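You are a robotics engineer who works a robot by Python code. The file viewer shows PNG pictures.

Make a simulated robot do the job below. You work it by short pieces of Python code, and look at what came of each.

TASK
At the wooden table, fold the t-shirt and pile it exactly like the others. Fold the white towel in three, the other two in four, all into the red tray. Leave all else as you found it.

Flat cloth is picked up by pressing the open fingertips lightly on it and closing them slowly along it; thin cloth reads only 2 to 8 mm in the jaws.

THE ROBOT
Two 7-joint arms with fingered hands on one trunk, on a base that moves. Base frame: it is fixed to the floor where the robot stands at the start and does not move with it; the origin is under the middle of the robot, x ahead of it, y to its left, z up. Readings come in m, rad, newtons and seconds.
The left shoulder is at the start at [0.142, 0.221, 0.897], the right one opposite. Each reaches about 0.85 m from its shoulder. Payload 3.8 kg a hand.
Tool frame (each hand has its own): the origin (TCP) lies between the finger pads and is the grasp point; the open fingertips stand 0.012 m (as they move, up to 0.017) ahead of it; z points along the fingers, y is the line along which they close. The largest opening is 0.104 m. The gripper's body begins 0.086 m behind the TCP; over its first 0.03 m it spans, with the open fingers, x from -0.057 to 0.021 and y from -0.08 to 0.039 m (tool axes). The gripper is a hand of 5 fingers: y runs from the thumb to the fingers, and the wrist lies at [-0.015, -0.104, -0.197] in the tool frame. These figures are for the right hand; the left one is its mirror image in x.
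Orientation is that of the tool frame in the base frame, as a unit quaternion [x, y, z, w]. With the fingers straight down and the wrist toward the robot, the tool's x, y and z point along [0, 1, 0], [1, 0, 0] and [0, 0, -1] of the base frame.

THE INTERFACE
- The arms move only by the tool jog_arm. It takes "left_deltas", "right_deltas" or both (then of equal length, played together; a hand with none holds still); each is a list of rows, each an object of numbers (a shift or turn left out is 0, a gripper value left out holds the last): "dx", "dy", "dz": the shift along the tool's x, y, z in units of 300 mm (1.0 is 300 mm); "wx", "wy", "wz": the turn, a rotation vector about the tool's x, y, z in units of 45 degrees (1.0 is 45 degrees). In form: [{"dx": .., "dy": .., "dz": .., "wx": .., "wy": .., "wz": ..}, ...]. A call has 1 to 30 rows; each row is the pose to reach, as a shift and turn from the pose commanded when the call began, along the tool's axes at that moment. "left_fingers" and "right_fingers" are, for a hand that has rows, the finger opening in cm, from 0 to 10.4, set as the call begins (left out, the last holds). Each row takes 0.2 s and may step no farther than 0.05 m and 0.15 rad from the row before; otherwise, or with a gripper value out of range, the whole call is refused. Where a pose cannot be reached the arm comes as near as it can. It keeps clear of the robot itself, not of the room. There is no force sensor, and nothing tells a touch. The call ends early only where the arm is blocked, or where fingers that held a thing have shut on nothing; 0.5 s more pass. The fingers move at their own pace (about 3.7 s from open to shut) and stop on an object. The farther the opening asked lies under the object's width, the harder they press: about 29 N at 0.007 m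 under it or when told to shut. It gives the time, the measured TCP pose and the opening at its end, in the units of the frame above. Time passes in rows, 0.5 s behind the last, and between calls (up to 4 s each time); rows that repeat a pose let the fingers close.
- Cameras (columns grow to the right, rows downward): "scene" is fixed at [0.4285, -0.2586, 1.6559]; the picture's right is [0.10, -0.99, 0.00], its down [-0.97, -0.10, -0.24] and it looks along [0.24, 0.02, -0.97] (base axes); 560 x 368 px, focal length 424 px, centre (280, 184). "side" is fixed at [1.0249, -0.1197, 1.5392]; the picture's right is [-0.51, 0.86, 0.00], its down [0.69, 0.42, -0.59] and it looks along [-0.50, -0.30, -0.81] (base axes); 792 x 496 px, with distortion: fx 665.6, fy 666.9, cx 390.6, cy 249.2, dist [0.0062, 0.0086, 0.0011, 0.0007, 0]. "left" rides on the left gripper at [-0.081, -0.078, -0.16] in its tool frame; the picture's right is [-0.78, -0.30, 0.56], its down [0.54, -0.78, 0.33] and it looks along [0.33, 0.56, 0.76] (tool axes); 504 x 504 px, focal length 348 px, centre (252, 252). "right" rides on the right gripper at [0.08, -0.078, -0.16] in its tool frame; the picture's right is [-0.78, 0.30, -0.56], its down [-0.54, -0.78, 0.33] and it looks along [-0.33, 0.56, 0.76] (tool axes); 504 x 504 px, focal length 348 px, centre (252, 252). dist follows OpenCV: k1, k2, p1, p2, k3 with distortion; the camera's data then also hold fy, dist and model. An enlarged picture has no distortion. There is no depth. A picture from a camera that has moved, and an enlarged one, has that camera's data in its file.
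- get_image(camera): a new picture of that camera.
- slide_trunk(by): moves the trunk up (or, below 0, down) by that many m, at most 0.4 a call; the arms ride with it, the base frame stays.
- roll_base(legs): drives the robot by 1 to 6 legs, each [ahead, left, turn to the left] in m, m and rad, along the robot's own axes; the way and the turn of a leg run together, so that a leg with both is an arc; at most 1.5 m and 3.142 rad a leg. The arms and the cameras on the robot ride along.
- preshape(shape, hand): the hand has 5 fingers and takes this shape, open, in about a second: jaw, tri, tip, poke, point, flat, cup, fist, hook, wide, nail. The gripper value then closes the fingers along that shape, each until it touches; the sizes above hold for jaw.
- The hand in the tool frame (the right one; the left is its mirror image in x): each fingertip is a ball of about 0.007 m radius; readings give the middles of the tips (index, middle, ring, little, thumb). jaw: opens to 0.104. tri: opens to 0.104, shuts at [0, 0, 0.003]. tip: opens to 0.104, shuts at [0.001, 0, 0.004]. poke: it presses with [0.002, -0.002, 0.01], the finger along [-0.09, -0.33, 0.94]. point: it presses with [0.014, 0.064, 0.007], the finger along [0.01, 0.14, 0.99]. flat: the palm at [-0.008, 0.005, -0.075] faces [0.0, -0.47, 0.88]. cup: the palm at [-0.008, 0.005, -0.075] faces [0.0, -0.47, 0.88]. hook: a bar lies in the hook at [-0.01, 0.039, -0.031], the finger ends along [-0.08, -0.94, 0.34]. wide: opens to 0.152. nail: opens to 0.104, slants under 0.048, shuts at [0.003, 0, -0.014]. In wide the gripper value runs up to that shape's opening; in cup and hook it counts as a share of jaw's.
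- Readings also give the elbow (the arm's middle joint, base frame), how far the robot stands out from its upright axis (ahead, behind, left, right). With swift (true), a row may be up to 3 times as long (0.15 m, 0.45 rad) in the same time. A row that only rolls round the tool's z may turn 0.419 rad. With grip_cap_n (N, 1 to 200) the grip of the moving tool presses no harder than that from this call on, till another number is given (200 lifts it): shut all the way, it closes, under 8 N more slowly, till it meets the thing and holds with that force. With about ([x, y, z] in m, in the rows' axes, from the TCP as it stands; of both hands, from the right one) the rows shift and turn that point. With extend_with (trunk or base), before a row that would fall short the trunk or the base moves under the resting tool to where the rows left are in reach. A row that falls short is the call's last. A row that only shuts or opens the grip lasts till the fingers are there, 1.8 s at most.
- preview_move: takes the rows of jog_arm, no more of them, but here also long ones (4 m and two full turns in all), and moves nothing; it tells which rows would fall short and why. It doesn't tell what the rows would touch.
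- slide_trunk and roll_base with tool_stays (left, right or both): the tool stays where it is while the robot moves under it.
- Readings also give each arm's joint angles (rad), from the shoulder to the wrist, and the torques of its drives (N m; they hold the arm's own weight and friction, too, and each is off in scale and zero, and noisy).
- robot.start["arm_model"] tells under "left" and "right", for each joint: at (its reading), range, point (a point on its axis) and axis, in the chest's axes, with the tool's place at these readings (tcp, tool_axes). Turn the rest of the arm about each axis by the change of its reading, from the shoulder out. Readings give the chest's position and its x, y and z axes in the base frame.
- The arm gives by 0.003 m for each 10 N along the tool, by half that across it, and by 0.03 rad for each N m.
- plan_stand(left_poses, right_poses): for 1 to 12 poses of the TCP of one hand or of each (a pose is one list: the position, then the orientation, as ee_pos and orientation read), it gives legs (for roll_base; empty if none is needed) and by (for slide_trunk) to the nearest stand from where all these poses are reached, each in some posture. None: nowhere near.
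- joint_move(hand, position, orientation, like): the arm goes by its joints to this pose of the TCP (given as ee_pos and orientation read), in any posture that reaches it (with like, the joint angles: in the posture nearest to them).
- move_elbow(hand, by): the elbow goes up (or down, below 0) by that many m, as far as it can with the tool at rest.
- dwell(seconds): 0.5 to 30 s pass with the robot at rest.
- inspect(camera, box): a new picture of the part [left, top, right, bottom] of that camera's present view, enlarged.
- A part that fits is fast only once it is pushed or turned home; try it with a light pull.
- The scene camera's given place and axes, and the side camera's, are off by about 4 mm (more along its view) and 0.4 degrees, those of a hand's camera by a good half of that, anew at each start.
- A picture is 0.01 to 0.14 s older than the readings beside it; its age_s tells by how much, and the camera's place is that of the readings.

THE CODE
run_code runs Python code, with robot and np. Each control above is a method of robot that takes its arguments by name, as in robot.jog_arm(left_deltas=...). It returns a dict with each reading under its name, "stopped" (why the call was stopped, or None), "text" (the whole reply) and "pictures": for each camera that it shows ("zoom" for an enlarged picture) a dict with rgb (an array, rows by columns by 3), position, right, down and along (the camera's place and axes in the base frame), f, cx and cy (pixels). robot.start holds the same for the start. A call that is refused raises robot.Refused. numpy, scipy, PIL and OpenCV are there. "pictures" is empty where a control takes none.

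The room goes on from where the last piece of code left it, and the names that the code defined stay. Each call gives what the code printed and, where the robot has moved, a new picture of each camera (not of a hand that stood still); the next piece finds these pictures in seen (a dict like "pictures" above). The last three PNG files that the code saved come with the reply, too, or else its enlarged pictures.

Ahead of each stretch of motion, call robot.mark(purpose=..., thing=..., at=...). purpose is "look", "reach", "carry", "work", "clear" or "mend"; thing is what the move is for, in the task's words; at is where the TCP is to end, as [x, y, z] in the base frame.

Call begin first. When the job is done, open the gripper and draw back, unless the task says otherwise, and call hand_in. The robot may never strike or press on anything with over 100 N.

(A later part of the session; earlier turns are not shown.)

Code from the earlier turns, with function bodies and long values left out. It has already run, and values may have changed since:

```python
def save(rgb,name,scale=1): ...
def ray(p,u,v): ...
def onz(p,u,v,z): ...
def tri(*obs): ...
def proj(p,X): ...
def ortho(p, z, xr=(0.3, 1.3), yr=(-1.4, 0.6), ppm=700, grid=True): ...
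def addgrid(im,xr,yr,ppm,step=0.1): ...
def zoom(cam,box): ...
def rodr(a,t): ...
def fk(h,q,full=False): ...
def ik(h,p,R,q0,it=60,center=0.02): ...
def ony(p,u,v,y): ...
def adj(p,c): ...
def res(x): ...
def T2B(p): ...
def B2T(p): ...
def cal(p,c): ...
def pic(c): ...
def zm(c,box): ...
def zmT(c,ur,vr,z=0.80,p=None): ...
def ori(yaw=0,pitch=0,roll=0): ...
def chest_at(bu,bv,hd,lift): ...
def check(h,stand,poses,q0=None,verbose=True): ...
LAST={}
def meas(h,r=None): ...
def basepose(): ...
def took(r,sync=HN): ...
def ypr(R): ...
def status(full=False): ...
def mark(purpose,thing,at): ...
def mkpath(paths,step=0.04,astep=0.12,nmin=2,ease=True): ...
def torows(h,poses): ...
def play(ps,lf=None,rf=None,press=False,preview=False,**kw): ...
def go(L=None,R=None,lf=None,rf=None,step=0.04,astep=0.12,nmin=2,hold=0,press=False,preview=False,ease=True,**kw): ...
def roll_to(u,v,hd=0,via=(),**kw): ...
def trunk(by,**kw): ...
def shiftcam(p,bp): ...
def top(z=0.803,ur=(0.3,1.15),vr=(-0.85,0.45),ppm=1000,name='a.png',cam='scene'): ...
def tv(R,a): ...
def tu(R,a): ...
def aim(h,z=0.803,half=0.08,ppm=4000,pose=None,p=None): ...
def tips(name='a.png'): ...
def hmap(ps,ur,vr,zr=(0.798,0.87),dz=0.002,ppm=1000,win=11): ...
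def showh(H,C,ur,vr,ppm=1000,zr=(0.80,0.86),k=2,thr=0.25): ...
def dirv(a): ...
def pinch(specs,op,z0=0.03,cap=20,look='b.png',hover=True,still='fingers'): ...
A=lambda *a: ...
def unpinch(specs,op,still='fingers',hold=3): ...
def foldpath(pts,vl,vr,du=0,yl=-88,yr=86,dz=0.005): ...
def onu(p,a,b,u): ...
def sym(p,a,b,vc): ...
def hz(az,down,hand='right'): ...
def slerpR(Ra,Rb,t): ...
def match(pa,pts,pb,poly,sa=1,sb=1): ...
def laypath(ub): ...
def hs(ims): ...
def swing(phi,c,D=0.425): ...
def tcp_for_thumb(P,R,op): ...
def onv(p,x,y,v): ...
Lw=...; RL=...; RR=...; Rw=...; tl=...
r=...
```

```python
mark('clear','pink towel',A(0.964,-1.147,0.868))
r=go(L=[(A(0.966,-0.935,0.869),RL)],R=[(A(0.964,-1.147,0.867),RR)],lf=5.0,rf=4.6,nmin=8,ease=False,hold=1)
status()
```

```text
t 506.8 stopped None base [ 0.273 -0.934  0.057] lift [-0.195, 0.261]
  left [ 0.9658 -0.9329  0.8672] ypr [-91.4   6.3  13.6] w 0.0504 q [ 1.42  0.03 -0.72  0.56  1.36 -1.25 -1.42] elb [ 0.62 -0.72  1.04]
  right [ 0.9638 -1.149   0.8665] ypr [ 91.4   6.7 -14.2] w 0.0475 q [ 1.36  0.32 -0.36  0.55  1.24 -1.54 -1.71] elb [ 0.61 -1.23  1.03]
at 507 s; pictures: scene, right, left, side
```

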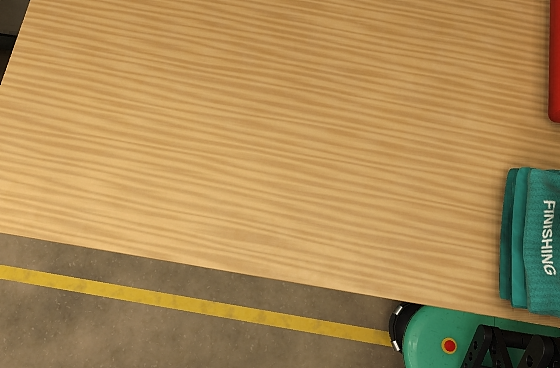

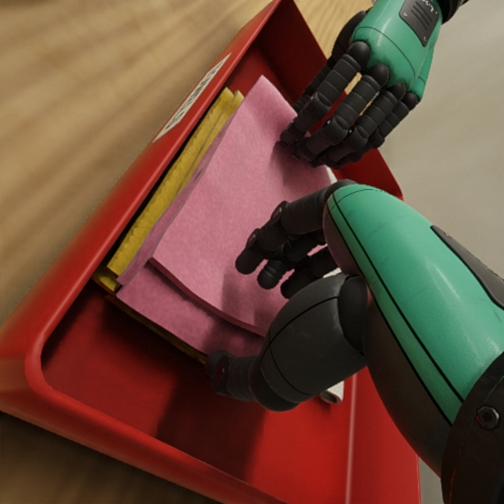

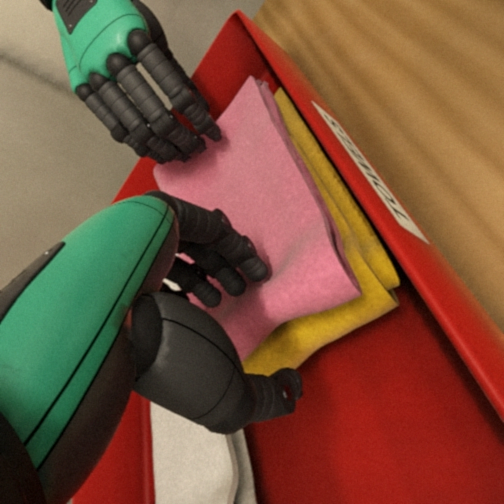

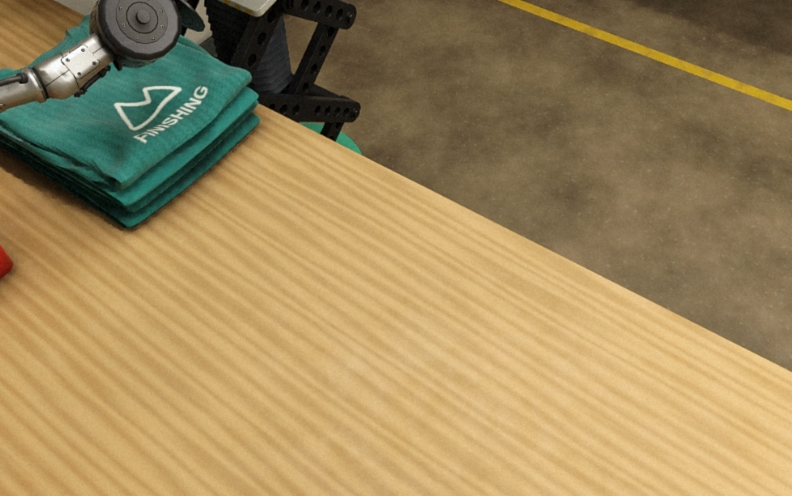

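```python
Lw=[(A(0.962,-0.928,0.92),tv(ori(-90,7),-15)),(A(0.92,-0.90,0.99),tv(ori(-90,7),-18))];Rw=[(A(0.96,-1.150,0.92),tv(ori(90,7),-15)),(A(0.92,-1.17,0.99),tv(ori(90,7),-18))]
r=go(L=Lw,R=Rw,step=0.03,preview=True)
if 'every row' in r['text']:
    mark('clear','pink towel',Rw[-1][0])
    r=go(L=Lw,R=Rw,step=0.03)
    status()
    pl=pic('left');pr=pic('right')
    save(hs([pl['rgb'],pr['rgb']]),'a.png',1.6)
    save(hs([ortho(pl,0.845,(0.85,1.25),(-1.25,-0.75),1500),ortho(pr,0.845,(0.85,1.25),(-1.25,-0.75),1500)]),'b.png')
```

```text
preview 6 rows: every row is in reach
left fingertips at the last pose, as now bent (base frame): [[0.864, -0.978, 0.988], [0.881, -0.979, 0.993], [0.896, -0.98, 1.003], [0.905, -0.981, 1.018], [0.876, -0.914, 0.983]]
right fingertips at the last pose, as now bent (base frame): [[0.854, -1.185, 0.988], [0.87, -1.186, 0.994], [0.884, -1.186, 1.002], [0.895, -1.187, 1.018], [0.858, -1.246, 0.984]]
t 508.5 stopped None base [ 0.273 -0.934  0.057] lift [-0.195, 0.261]
  left [ 0.9198 -0.8994  0.9897] ypr [-92.1   6.9  18.3] w 0.0504 q [ 1.38  0.31 -0.69  1.19  1.4  -1.41 -1.08] elb [ 0.61 -0.64  1.03]
  right [ 0.9201 -1.169   0.9895] ypr [ 92.    6.3 -17.8] w 0.0475 q [ 1.28  0.47 -0.26  1.08  1.31 -1.75 -1.41] elb [ 0.59 -1.28  1.02]
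at 508 s; pictures: scene, right, left, side, a.png, b.png
```

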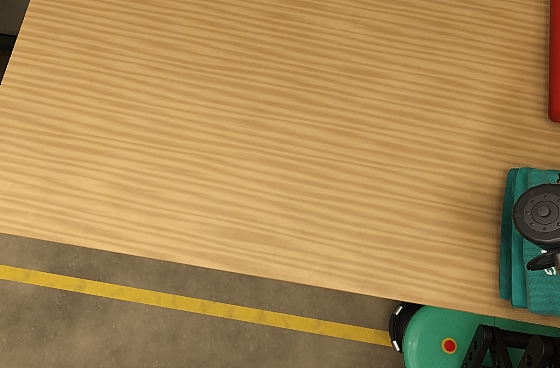

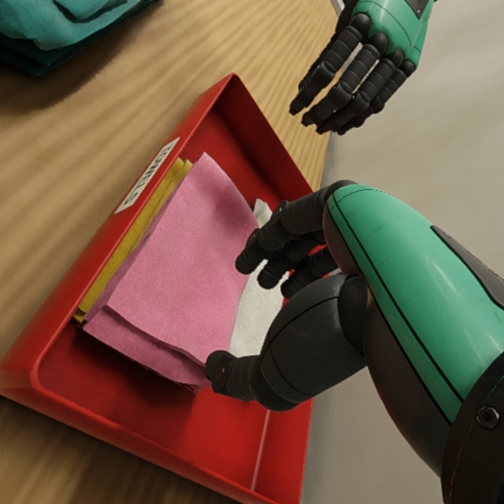

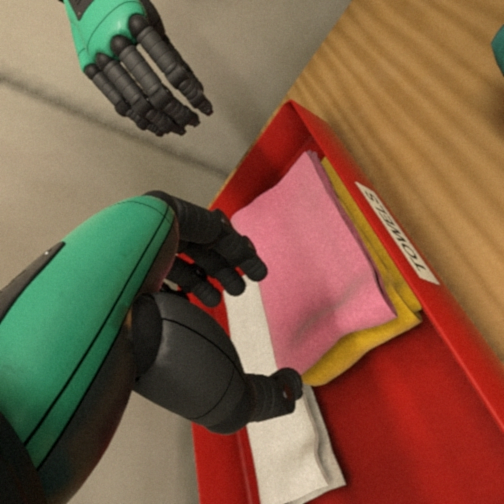

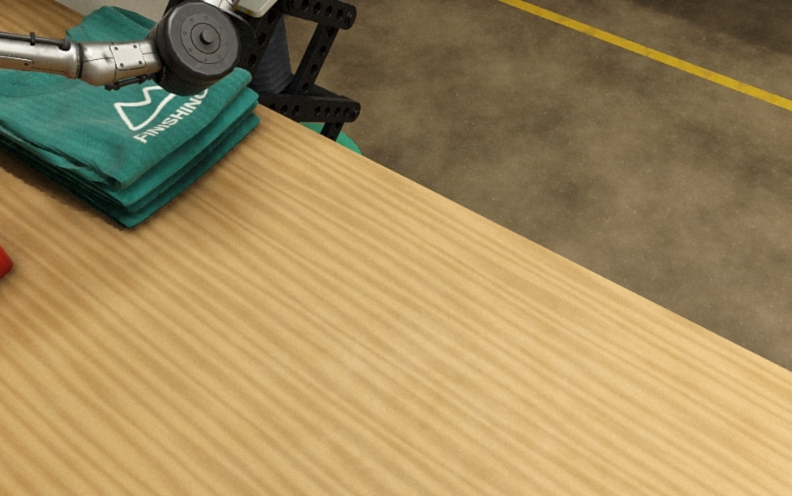

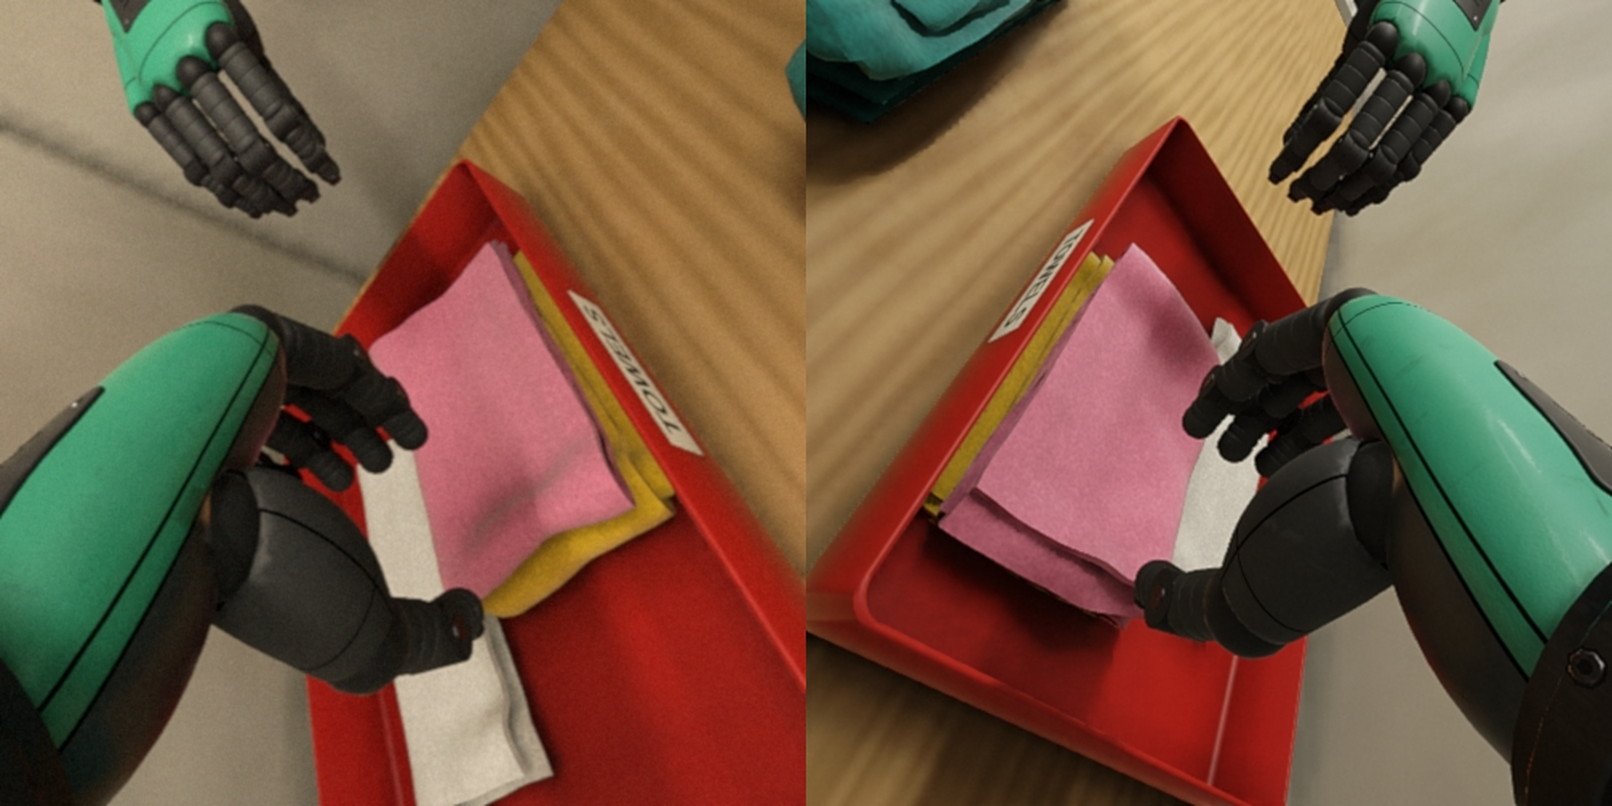

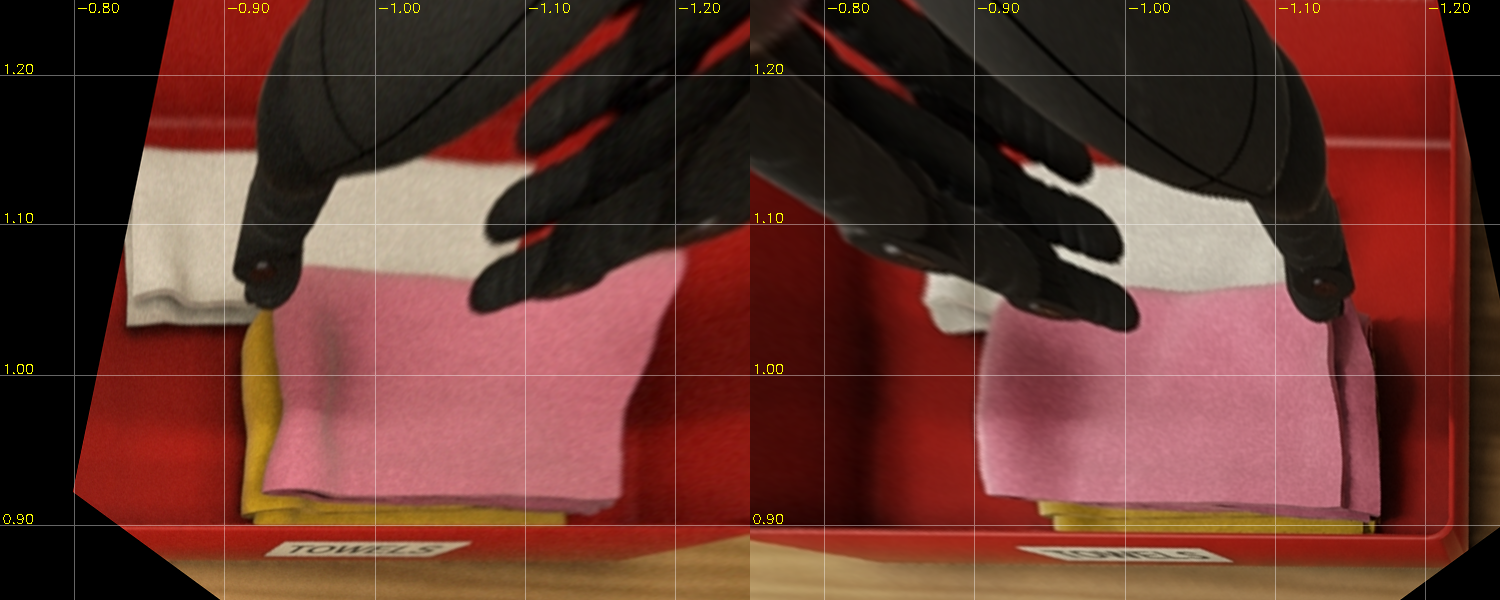

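```python
zl=zm('left',[220,135,450,395]);zr=zm('right',[60,135,300,405])
save(hs([zl['rgb'],zr['rgb']]),'a.png',1.7)
print(zl['rgb'].shape,zr['rgb'].shape)
```

```text
(504, 504, 3) (504, 504, 3)
at 508 s; pictures: a.png
```

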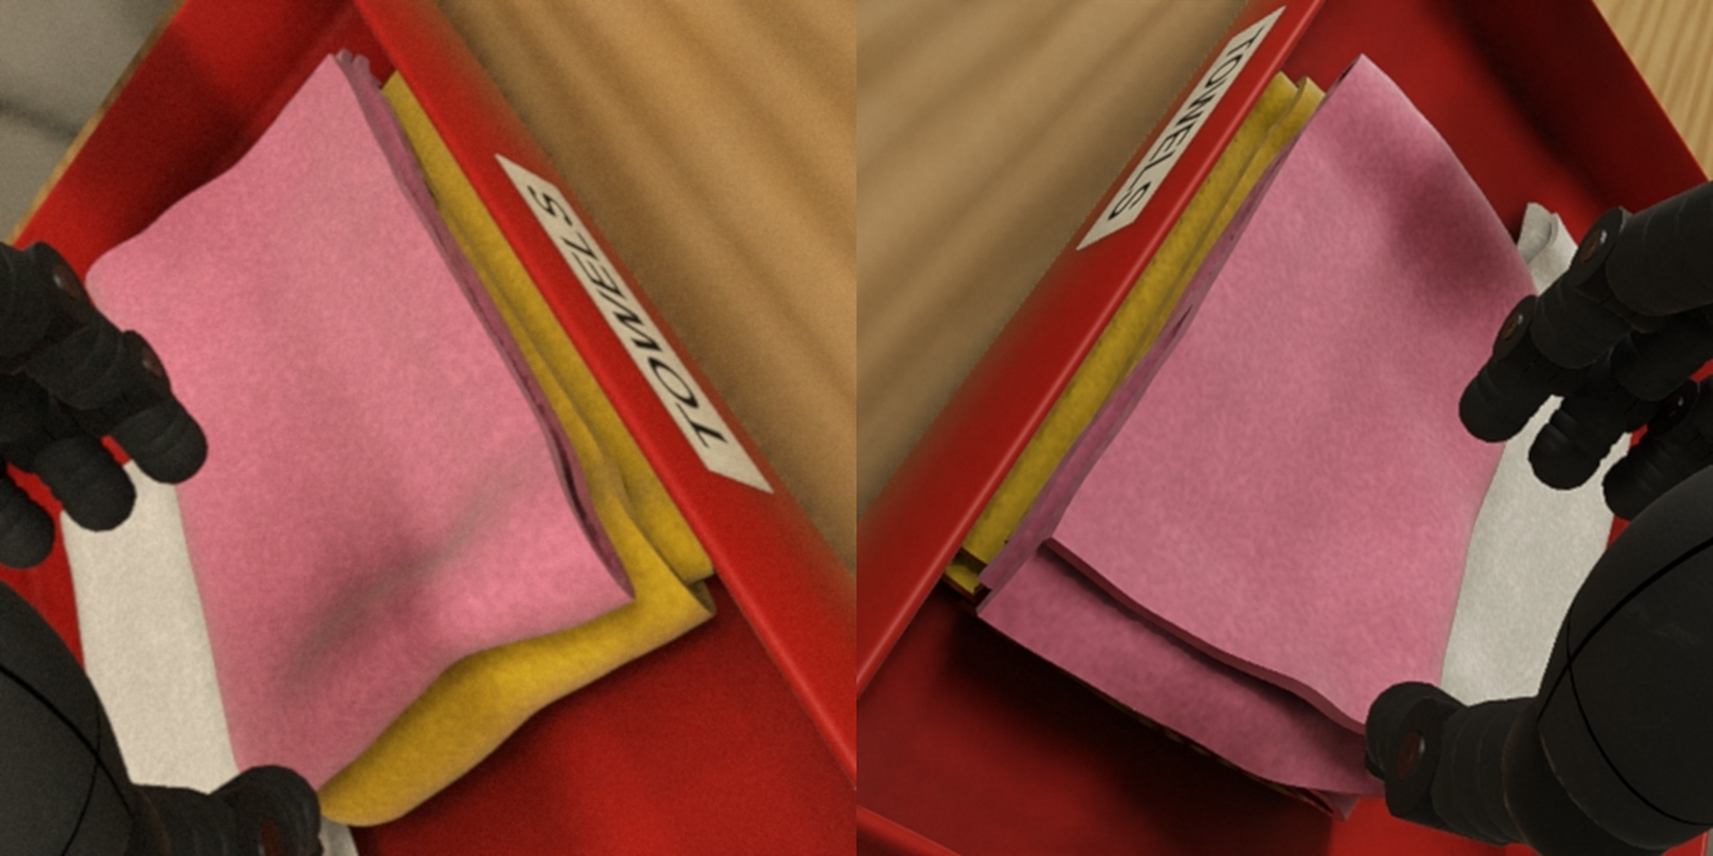

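```python
s=1.7;o=857
def T2(a,b): return tri((zl,a[0]/s,a[1]/s),(zr,(b[0]-o)/s,b[1]/s))
print('pink near-left top',T2((634,598),(1362,55)))
print('pink near-right top',T2((333,53),(1053,537)))
print('yellow near-left top',T2((713,617),(1306,77)))
print('label TL',T2((710,468),(1252,12)),'label BL',T2((773,492),(1284,8)),'label TR',T2((497,155),(1078,248)))
for a in match(zl,[(570,620),(500,645),(450,668),(390,725)],zr,[(1362-o,55),(1410-o,100),(1450-o,150),(1490-o,210),(1533-o,275),(1560-o,330)],s,s): print('spine',a)
for a in match(zl,[(290,110),(240,160),(170,210),(95,262)],zr,[(1053-o,537),(1130-o,590),(1230-o,655),(1300-o,685),(1368-o,725),(1400-o,745)],s,s): print('open end',a)
```

```text
pink near-left top (array([ 0.9168, -0.921 ,  0.8537]), [0.0004, 0.0004])
pink near-right top (array([ 0.9103, -1.1476,  0.8548]), [0.0019, 0.0019])
yellow near-left top (array([ 0.9147, -0.9188,  0.8239]), [0.0006, 0.0006])
label TL (array([ 0.8827, -0.9404,  0.8435]), [0.0056, 0.0056]) label BL (array([ 0.8826, -0.9278,  0.8435]), [0.0026, 0.0026]) label TR (array([ 0.883 , -1.066 ,  0.8404]), [0.006, 0.006])
spine (array([ 0.9323, -0.9236,  0.8584]), [0.0, 0.0])
spine (array([ 0.9508, -0.927 ,  0.8623]), [0.0001, 0.0001])
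spine (array([ 0.9665, -0.9293,  0.8637]), [0.0001, 0.0001])
spine (array([ 0.9947, -0.928 ,  0.8601]), [0.0002, 0.0002])
open end (array([ 0.9382, -1.1474,  0.8548]), [0.0001, 0.0001])
open end (array([ 0.9651, -1.1478,  0.8582]), [0.0002, 0.0002])
open end (array([ 0.9969, -1.1476,  0.87  ]), [0.0, 0.0])
open end (array([ 1.0273, -1.1477,  0.8792]), [0.0062, 0.0062])
at 508 s; pictures: none, as the robot has not moved
```

```python
Lw=[(A(0.85,-0.885,1.02),tv(ori(-72,12),-18))];Rw=[(A(0.85,-1.19,1.01),tv(ori(68,10),-18))]
r=go(L=Lw,R=Rw,step=0.03,preview=True)
if 'every row' in r['text']:
    mark('clear','pink towel',Rw[-1][0])
    r=go(L=Lw,R=Rw,step=0.03)
    status()
    pl2=pic('left');pr2=pic('right')
    save(hs([pl2['rgb'],pr2['rgb']]),'a.png',1.6)
```

```text
preview 5 rows: every row is in reach
left fingertips at the last pose, as now bent (base frame): [[0.804, -0.961, 1.024], [0.82, -0.957, 1.029], [0.834, -0.951, 1.038], [0.843, -0.947, 1.054], [0.798, -0.898, 1.008]]
right fingertips at the last pose, as now bent (base frame): [[0.793, -1.203, 1.014], [0.808, -1.21, 1.019], [0.821, -1.217, 1.027], [0.829, -1.224, 1.043], [0.777, -1.26, 0.999]]
t 509.9 stopped None base [ 0.273 -0.934  0.057] lift [-0.195, 0.261]
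  left [ 0.8495 -0.8857  1.0202] ypr [-76.5  17.1  18.1] w 0.0504 q [ 1.13  0.54 -0.57  1.78  1.29 -1.26 -0.57] elb [ 0.56 -0.57  0.98]
  right [ 0.8502 -1.1909  1.01  ] ypr [ 72.3  16.3 -17.8] w 0.0475 q [ 0.87  0.63  0.01  1.68  1.38 -1.59 -0.94] elb [ 0.51 -1.33  0.95]
at 510 s; pictures: scene, right, left, side, a.png
```

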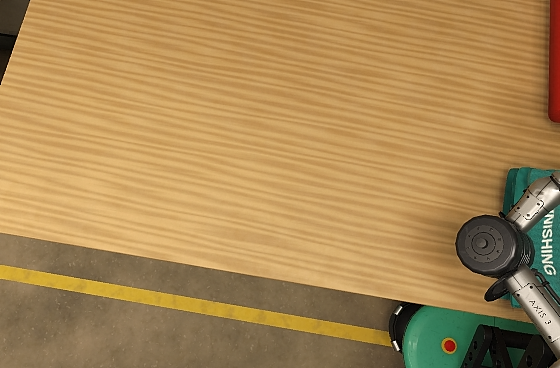

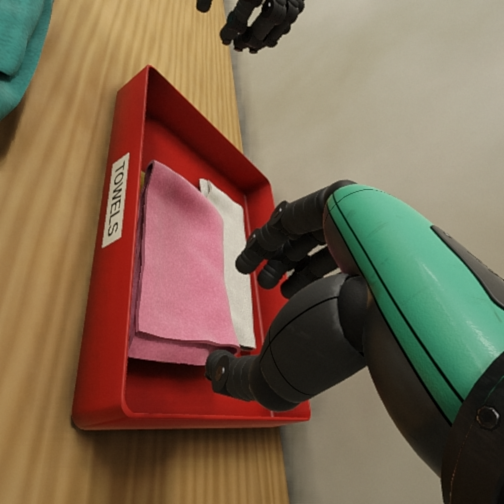

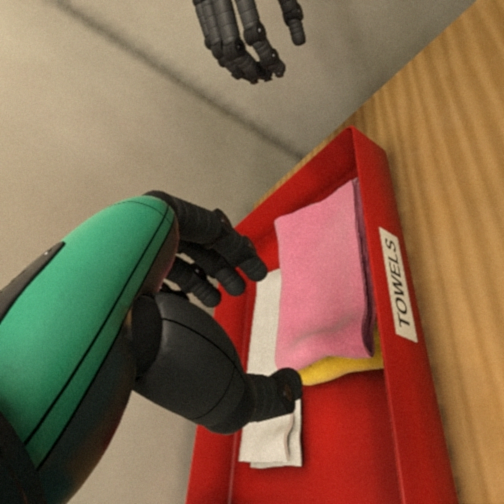

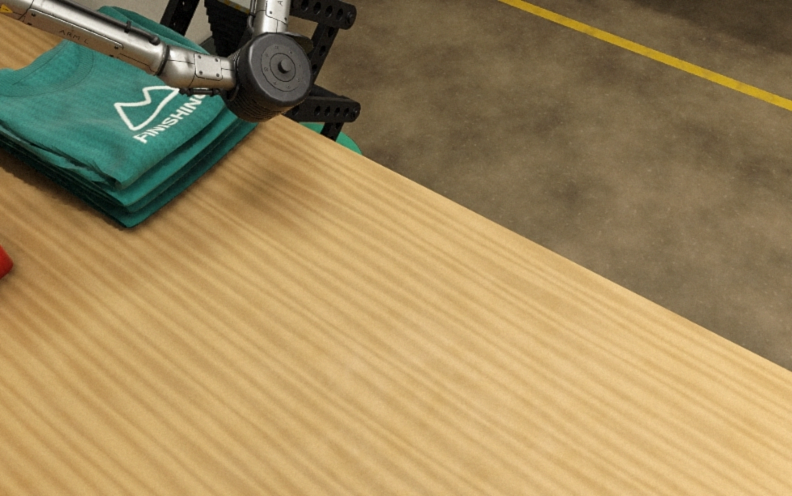

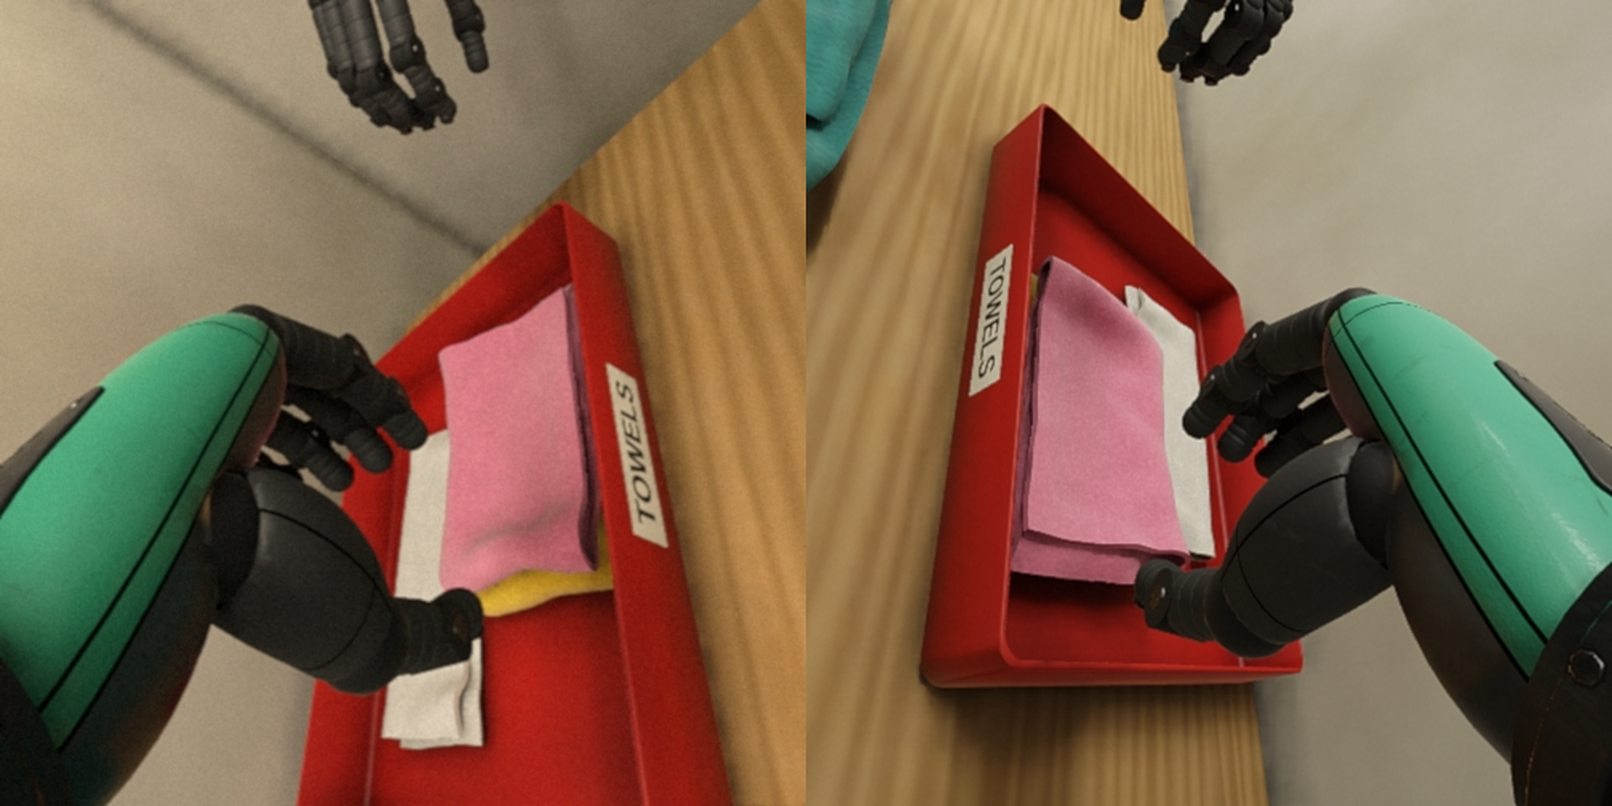

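```python
s=1.6;o=806
print('far right top',tri((pl2,441/s,352/s),(pr2,(1186-o)/s,553/s)))
print('far right top (earlier left)',tri((zl,88/1.7,272/1.7),(pr2,(1186-o)/s,553/s)))
print('near right top',tri((pl2,565/s,288/s),(pr2,(1025-o)/s,531/s)))
print('near left top',tri((pl2,594/s,570/s),(pr2,(1052-o)/s,257/s)))
print('rim near right',tri((pl2,562/s,205/s),(pr2,(1005-o)/s,660/s)))
zr5=zm('right',[110,150,290,390]);zl5=zm('left',[230,160,400,400])
save(hs([zl5['rgb'],zr5['rgb']]),'a.png',1.7)
```

```text
far right top (array([ 1.035 , -1.1465,  0.8791]), [0.0043, 0.0043])
far right top (earlier left) (array([ 1.0349, -1.1471,  0.8796]), [0.0046, 0.0046])
near right top (array([ 0.9099, -1.148 ,  0.8518]), [0.0024, 0.0024])
near left top (array([ 0.9174, -0.9216,  0.8516]), [0.0002, 0.0002])
rim near right (array([ 0.8901, -1.2197,  0.8677]), [0.0027, 0.0027])
at 510 s; pictures: a.png
```

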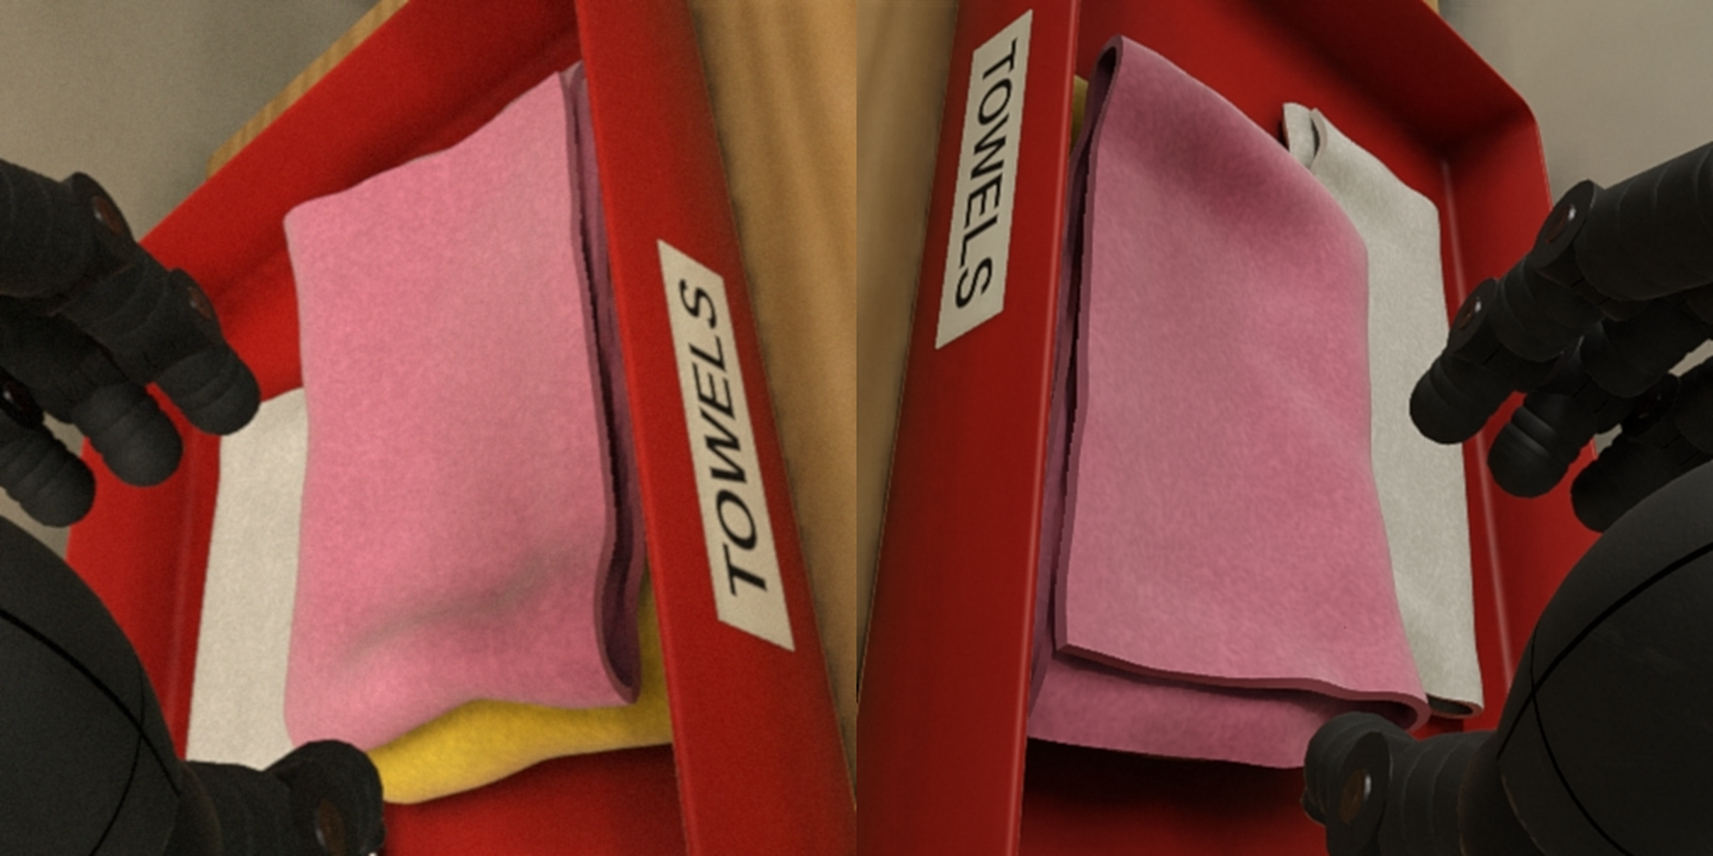

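```python
mark('clear','towels and shirt pile',A(0.72,-1.22,1.12))
r=trunk(0.11)
Lw=[(A(0.72,-0.66,1.13),ori(-40,22))];Rw=[(A(0.72,-1.21,1.13),ori(40,22))]
r=go(L=Lw,R=Rw,step=0.035,preview=True)
if 'every row' in r['text']:
    r=go(L=Lw,R=Rw,step=0.035,lf=8.0,rf=8.0)
status()
pl2=pic('left');pr2=pic('right')
save(hs([pl2['rgb'],pr2['rgb']]),'a.png',1.6)
zd=zm('side',[0,0,300,240]);save(zd['rgb'],'b.png',1.3)
```

```text
preview 9 rows: every row is in reach
left fingertips at the last pose, as now bent (base frame): [[0.703, -0.722, 1.14], [0.714, -0.709, 1.14], [0.725, -0.696, 1.144], [0.732, -0.684, 1.156], [0.663, -0.676, 1.117]]
right fingertips at the last pose, as now bent (base frame): [[0.676, -1.223, 1.139], [0.686, -1.237, 1.14], [0.695, -1.25, 1.143], [0.702, -1.264, 1.155], [0.634, -1.262, 1.117]]
t 514.0 stopped None base [ 0.273 -0.934  0.057] lift [-0.305, 0.151]
  left [ 0.719  -0.6593  1.1325] ypr [-40.3  22.1   0.4] w 0.08 q [ 0.17  0.95  0.35  2.16  1.5  -1.26 -0.26] elb [ 0.35 -0.47  1.08]
  right [ 0.7204 -1.2098  1.1316] ypr [39.7 22.1  0.1] w 0.0777 q [ 0.28  0.74  0.38  2.15  1.38 -1.47 -0.29] elb [ 0.38 -1.36  1.04]
at 514 s; pictures: scene, right, left, side, a.png, b.png
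```

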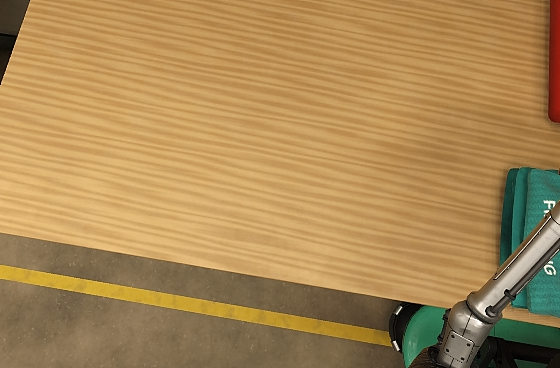

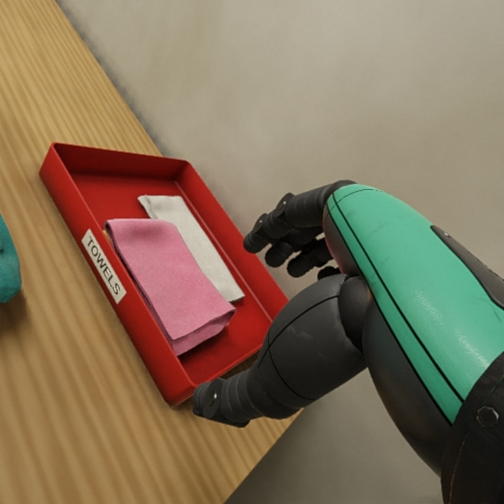

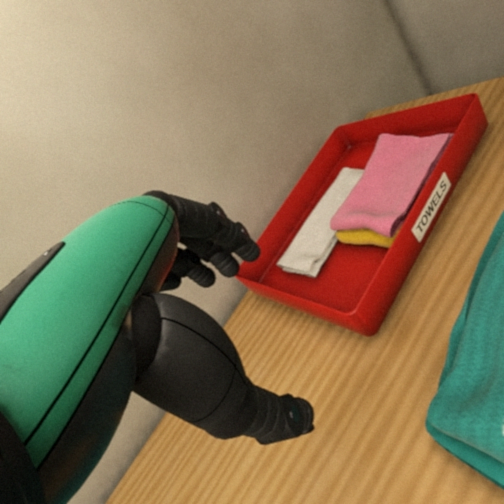

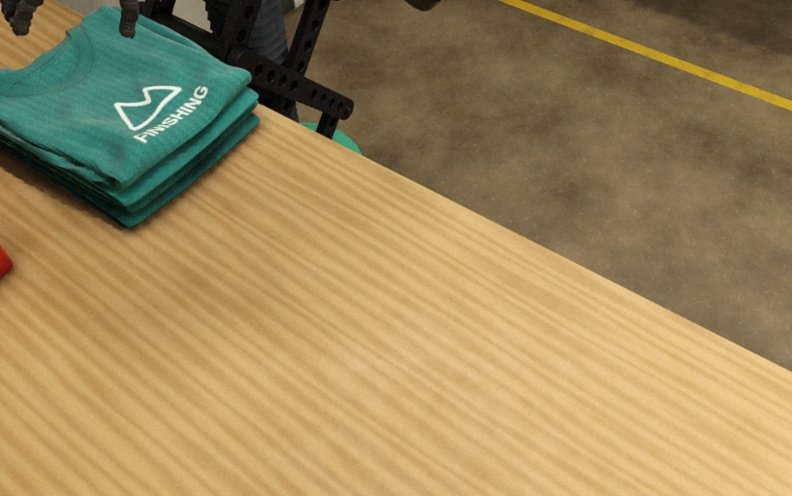

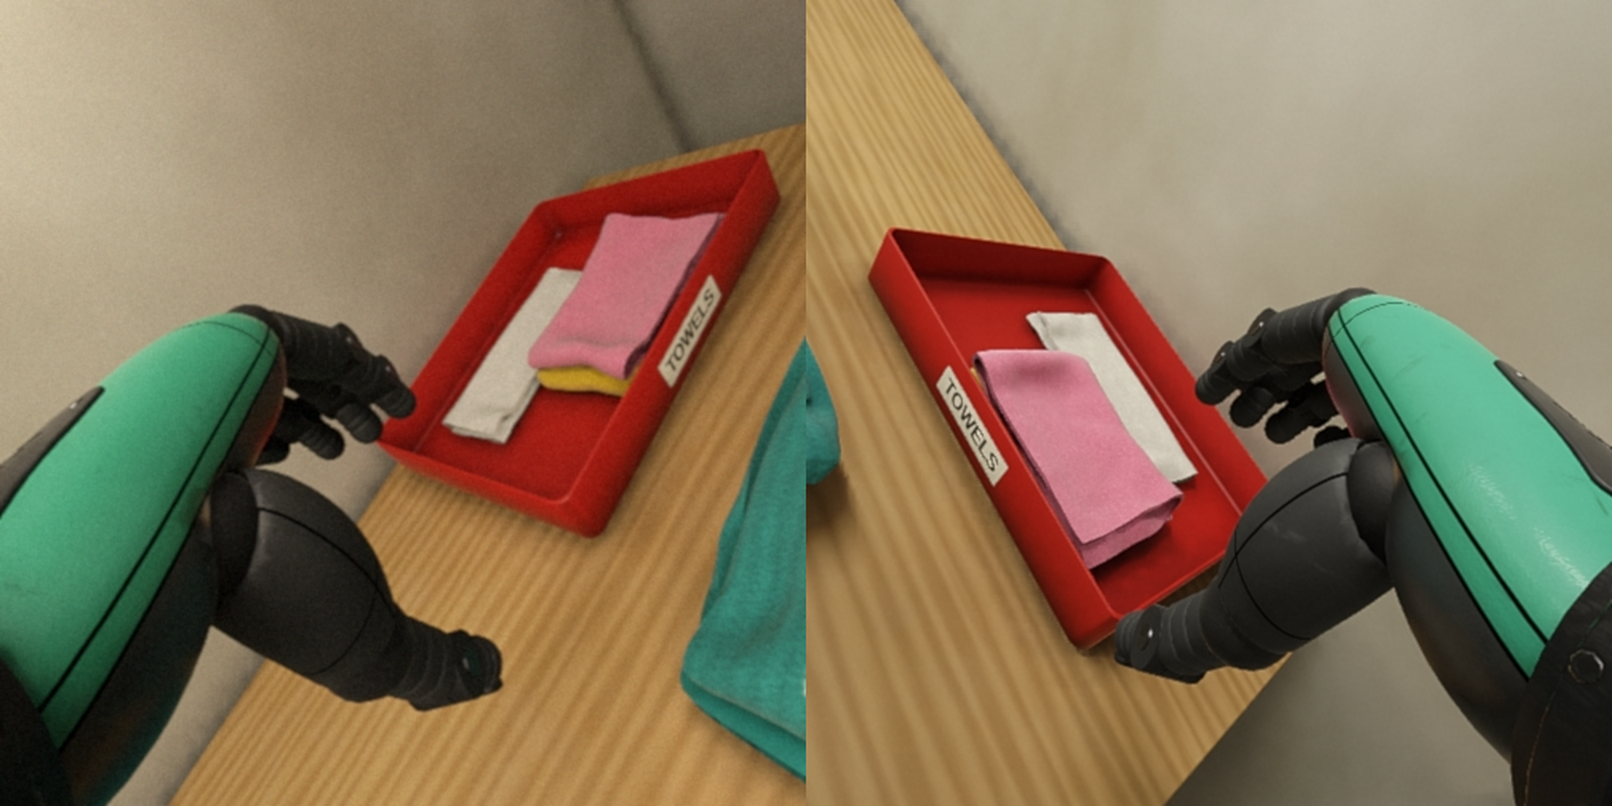

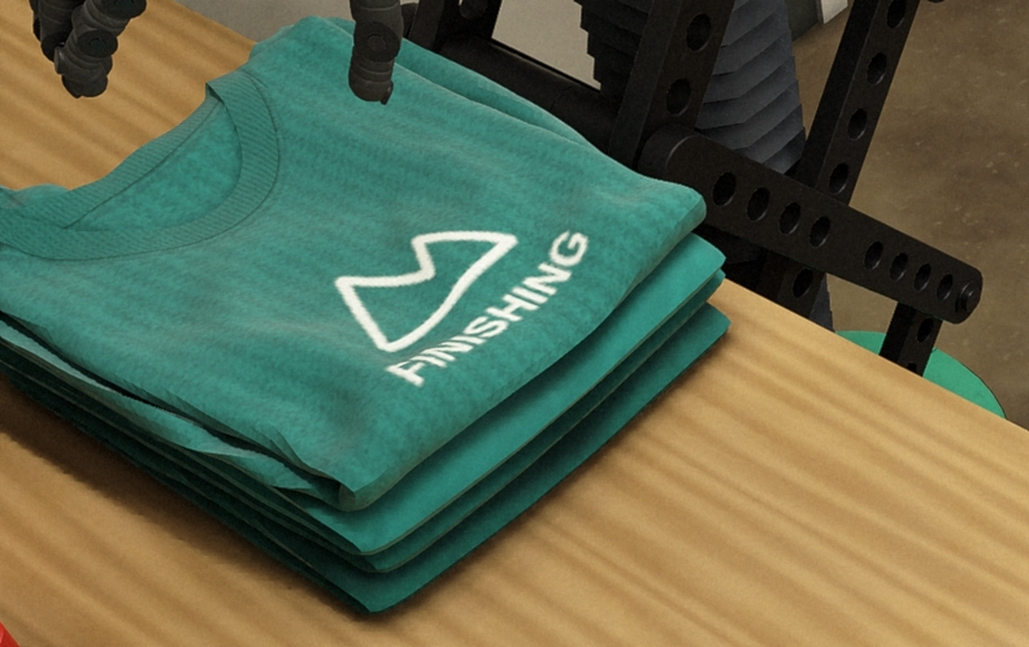

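Request:
hand_in()

```text
Handed in.
```

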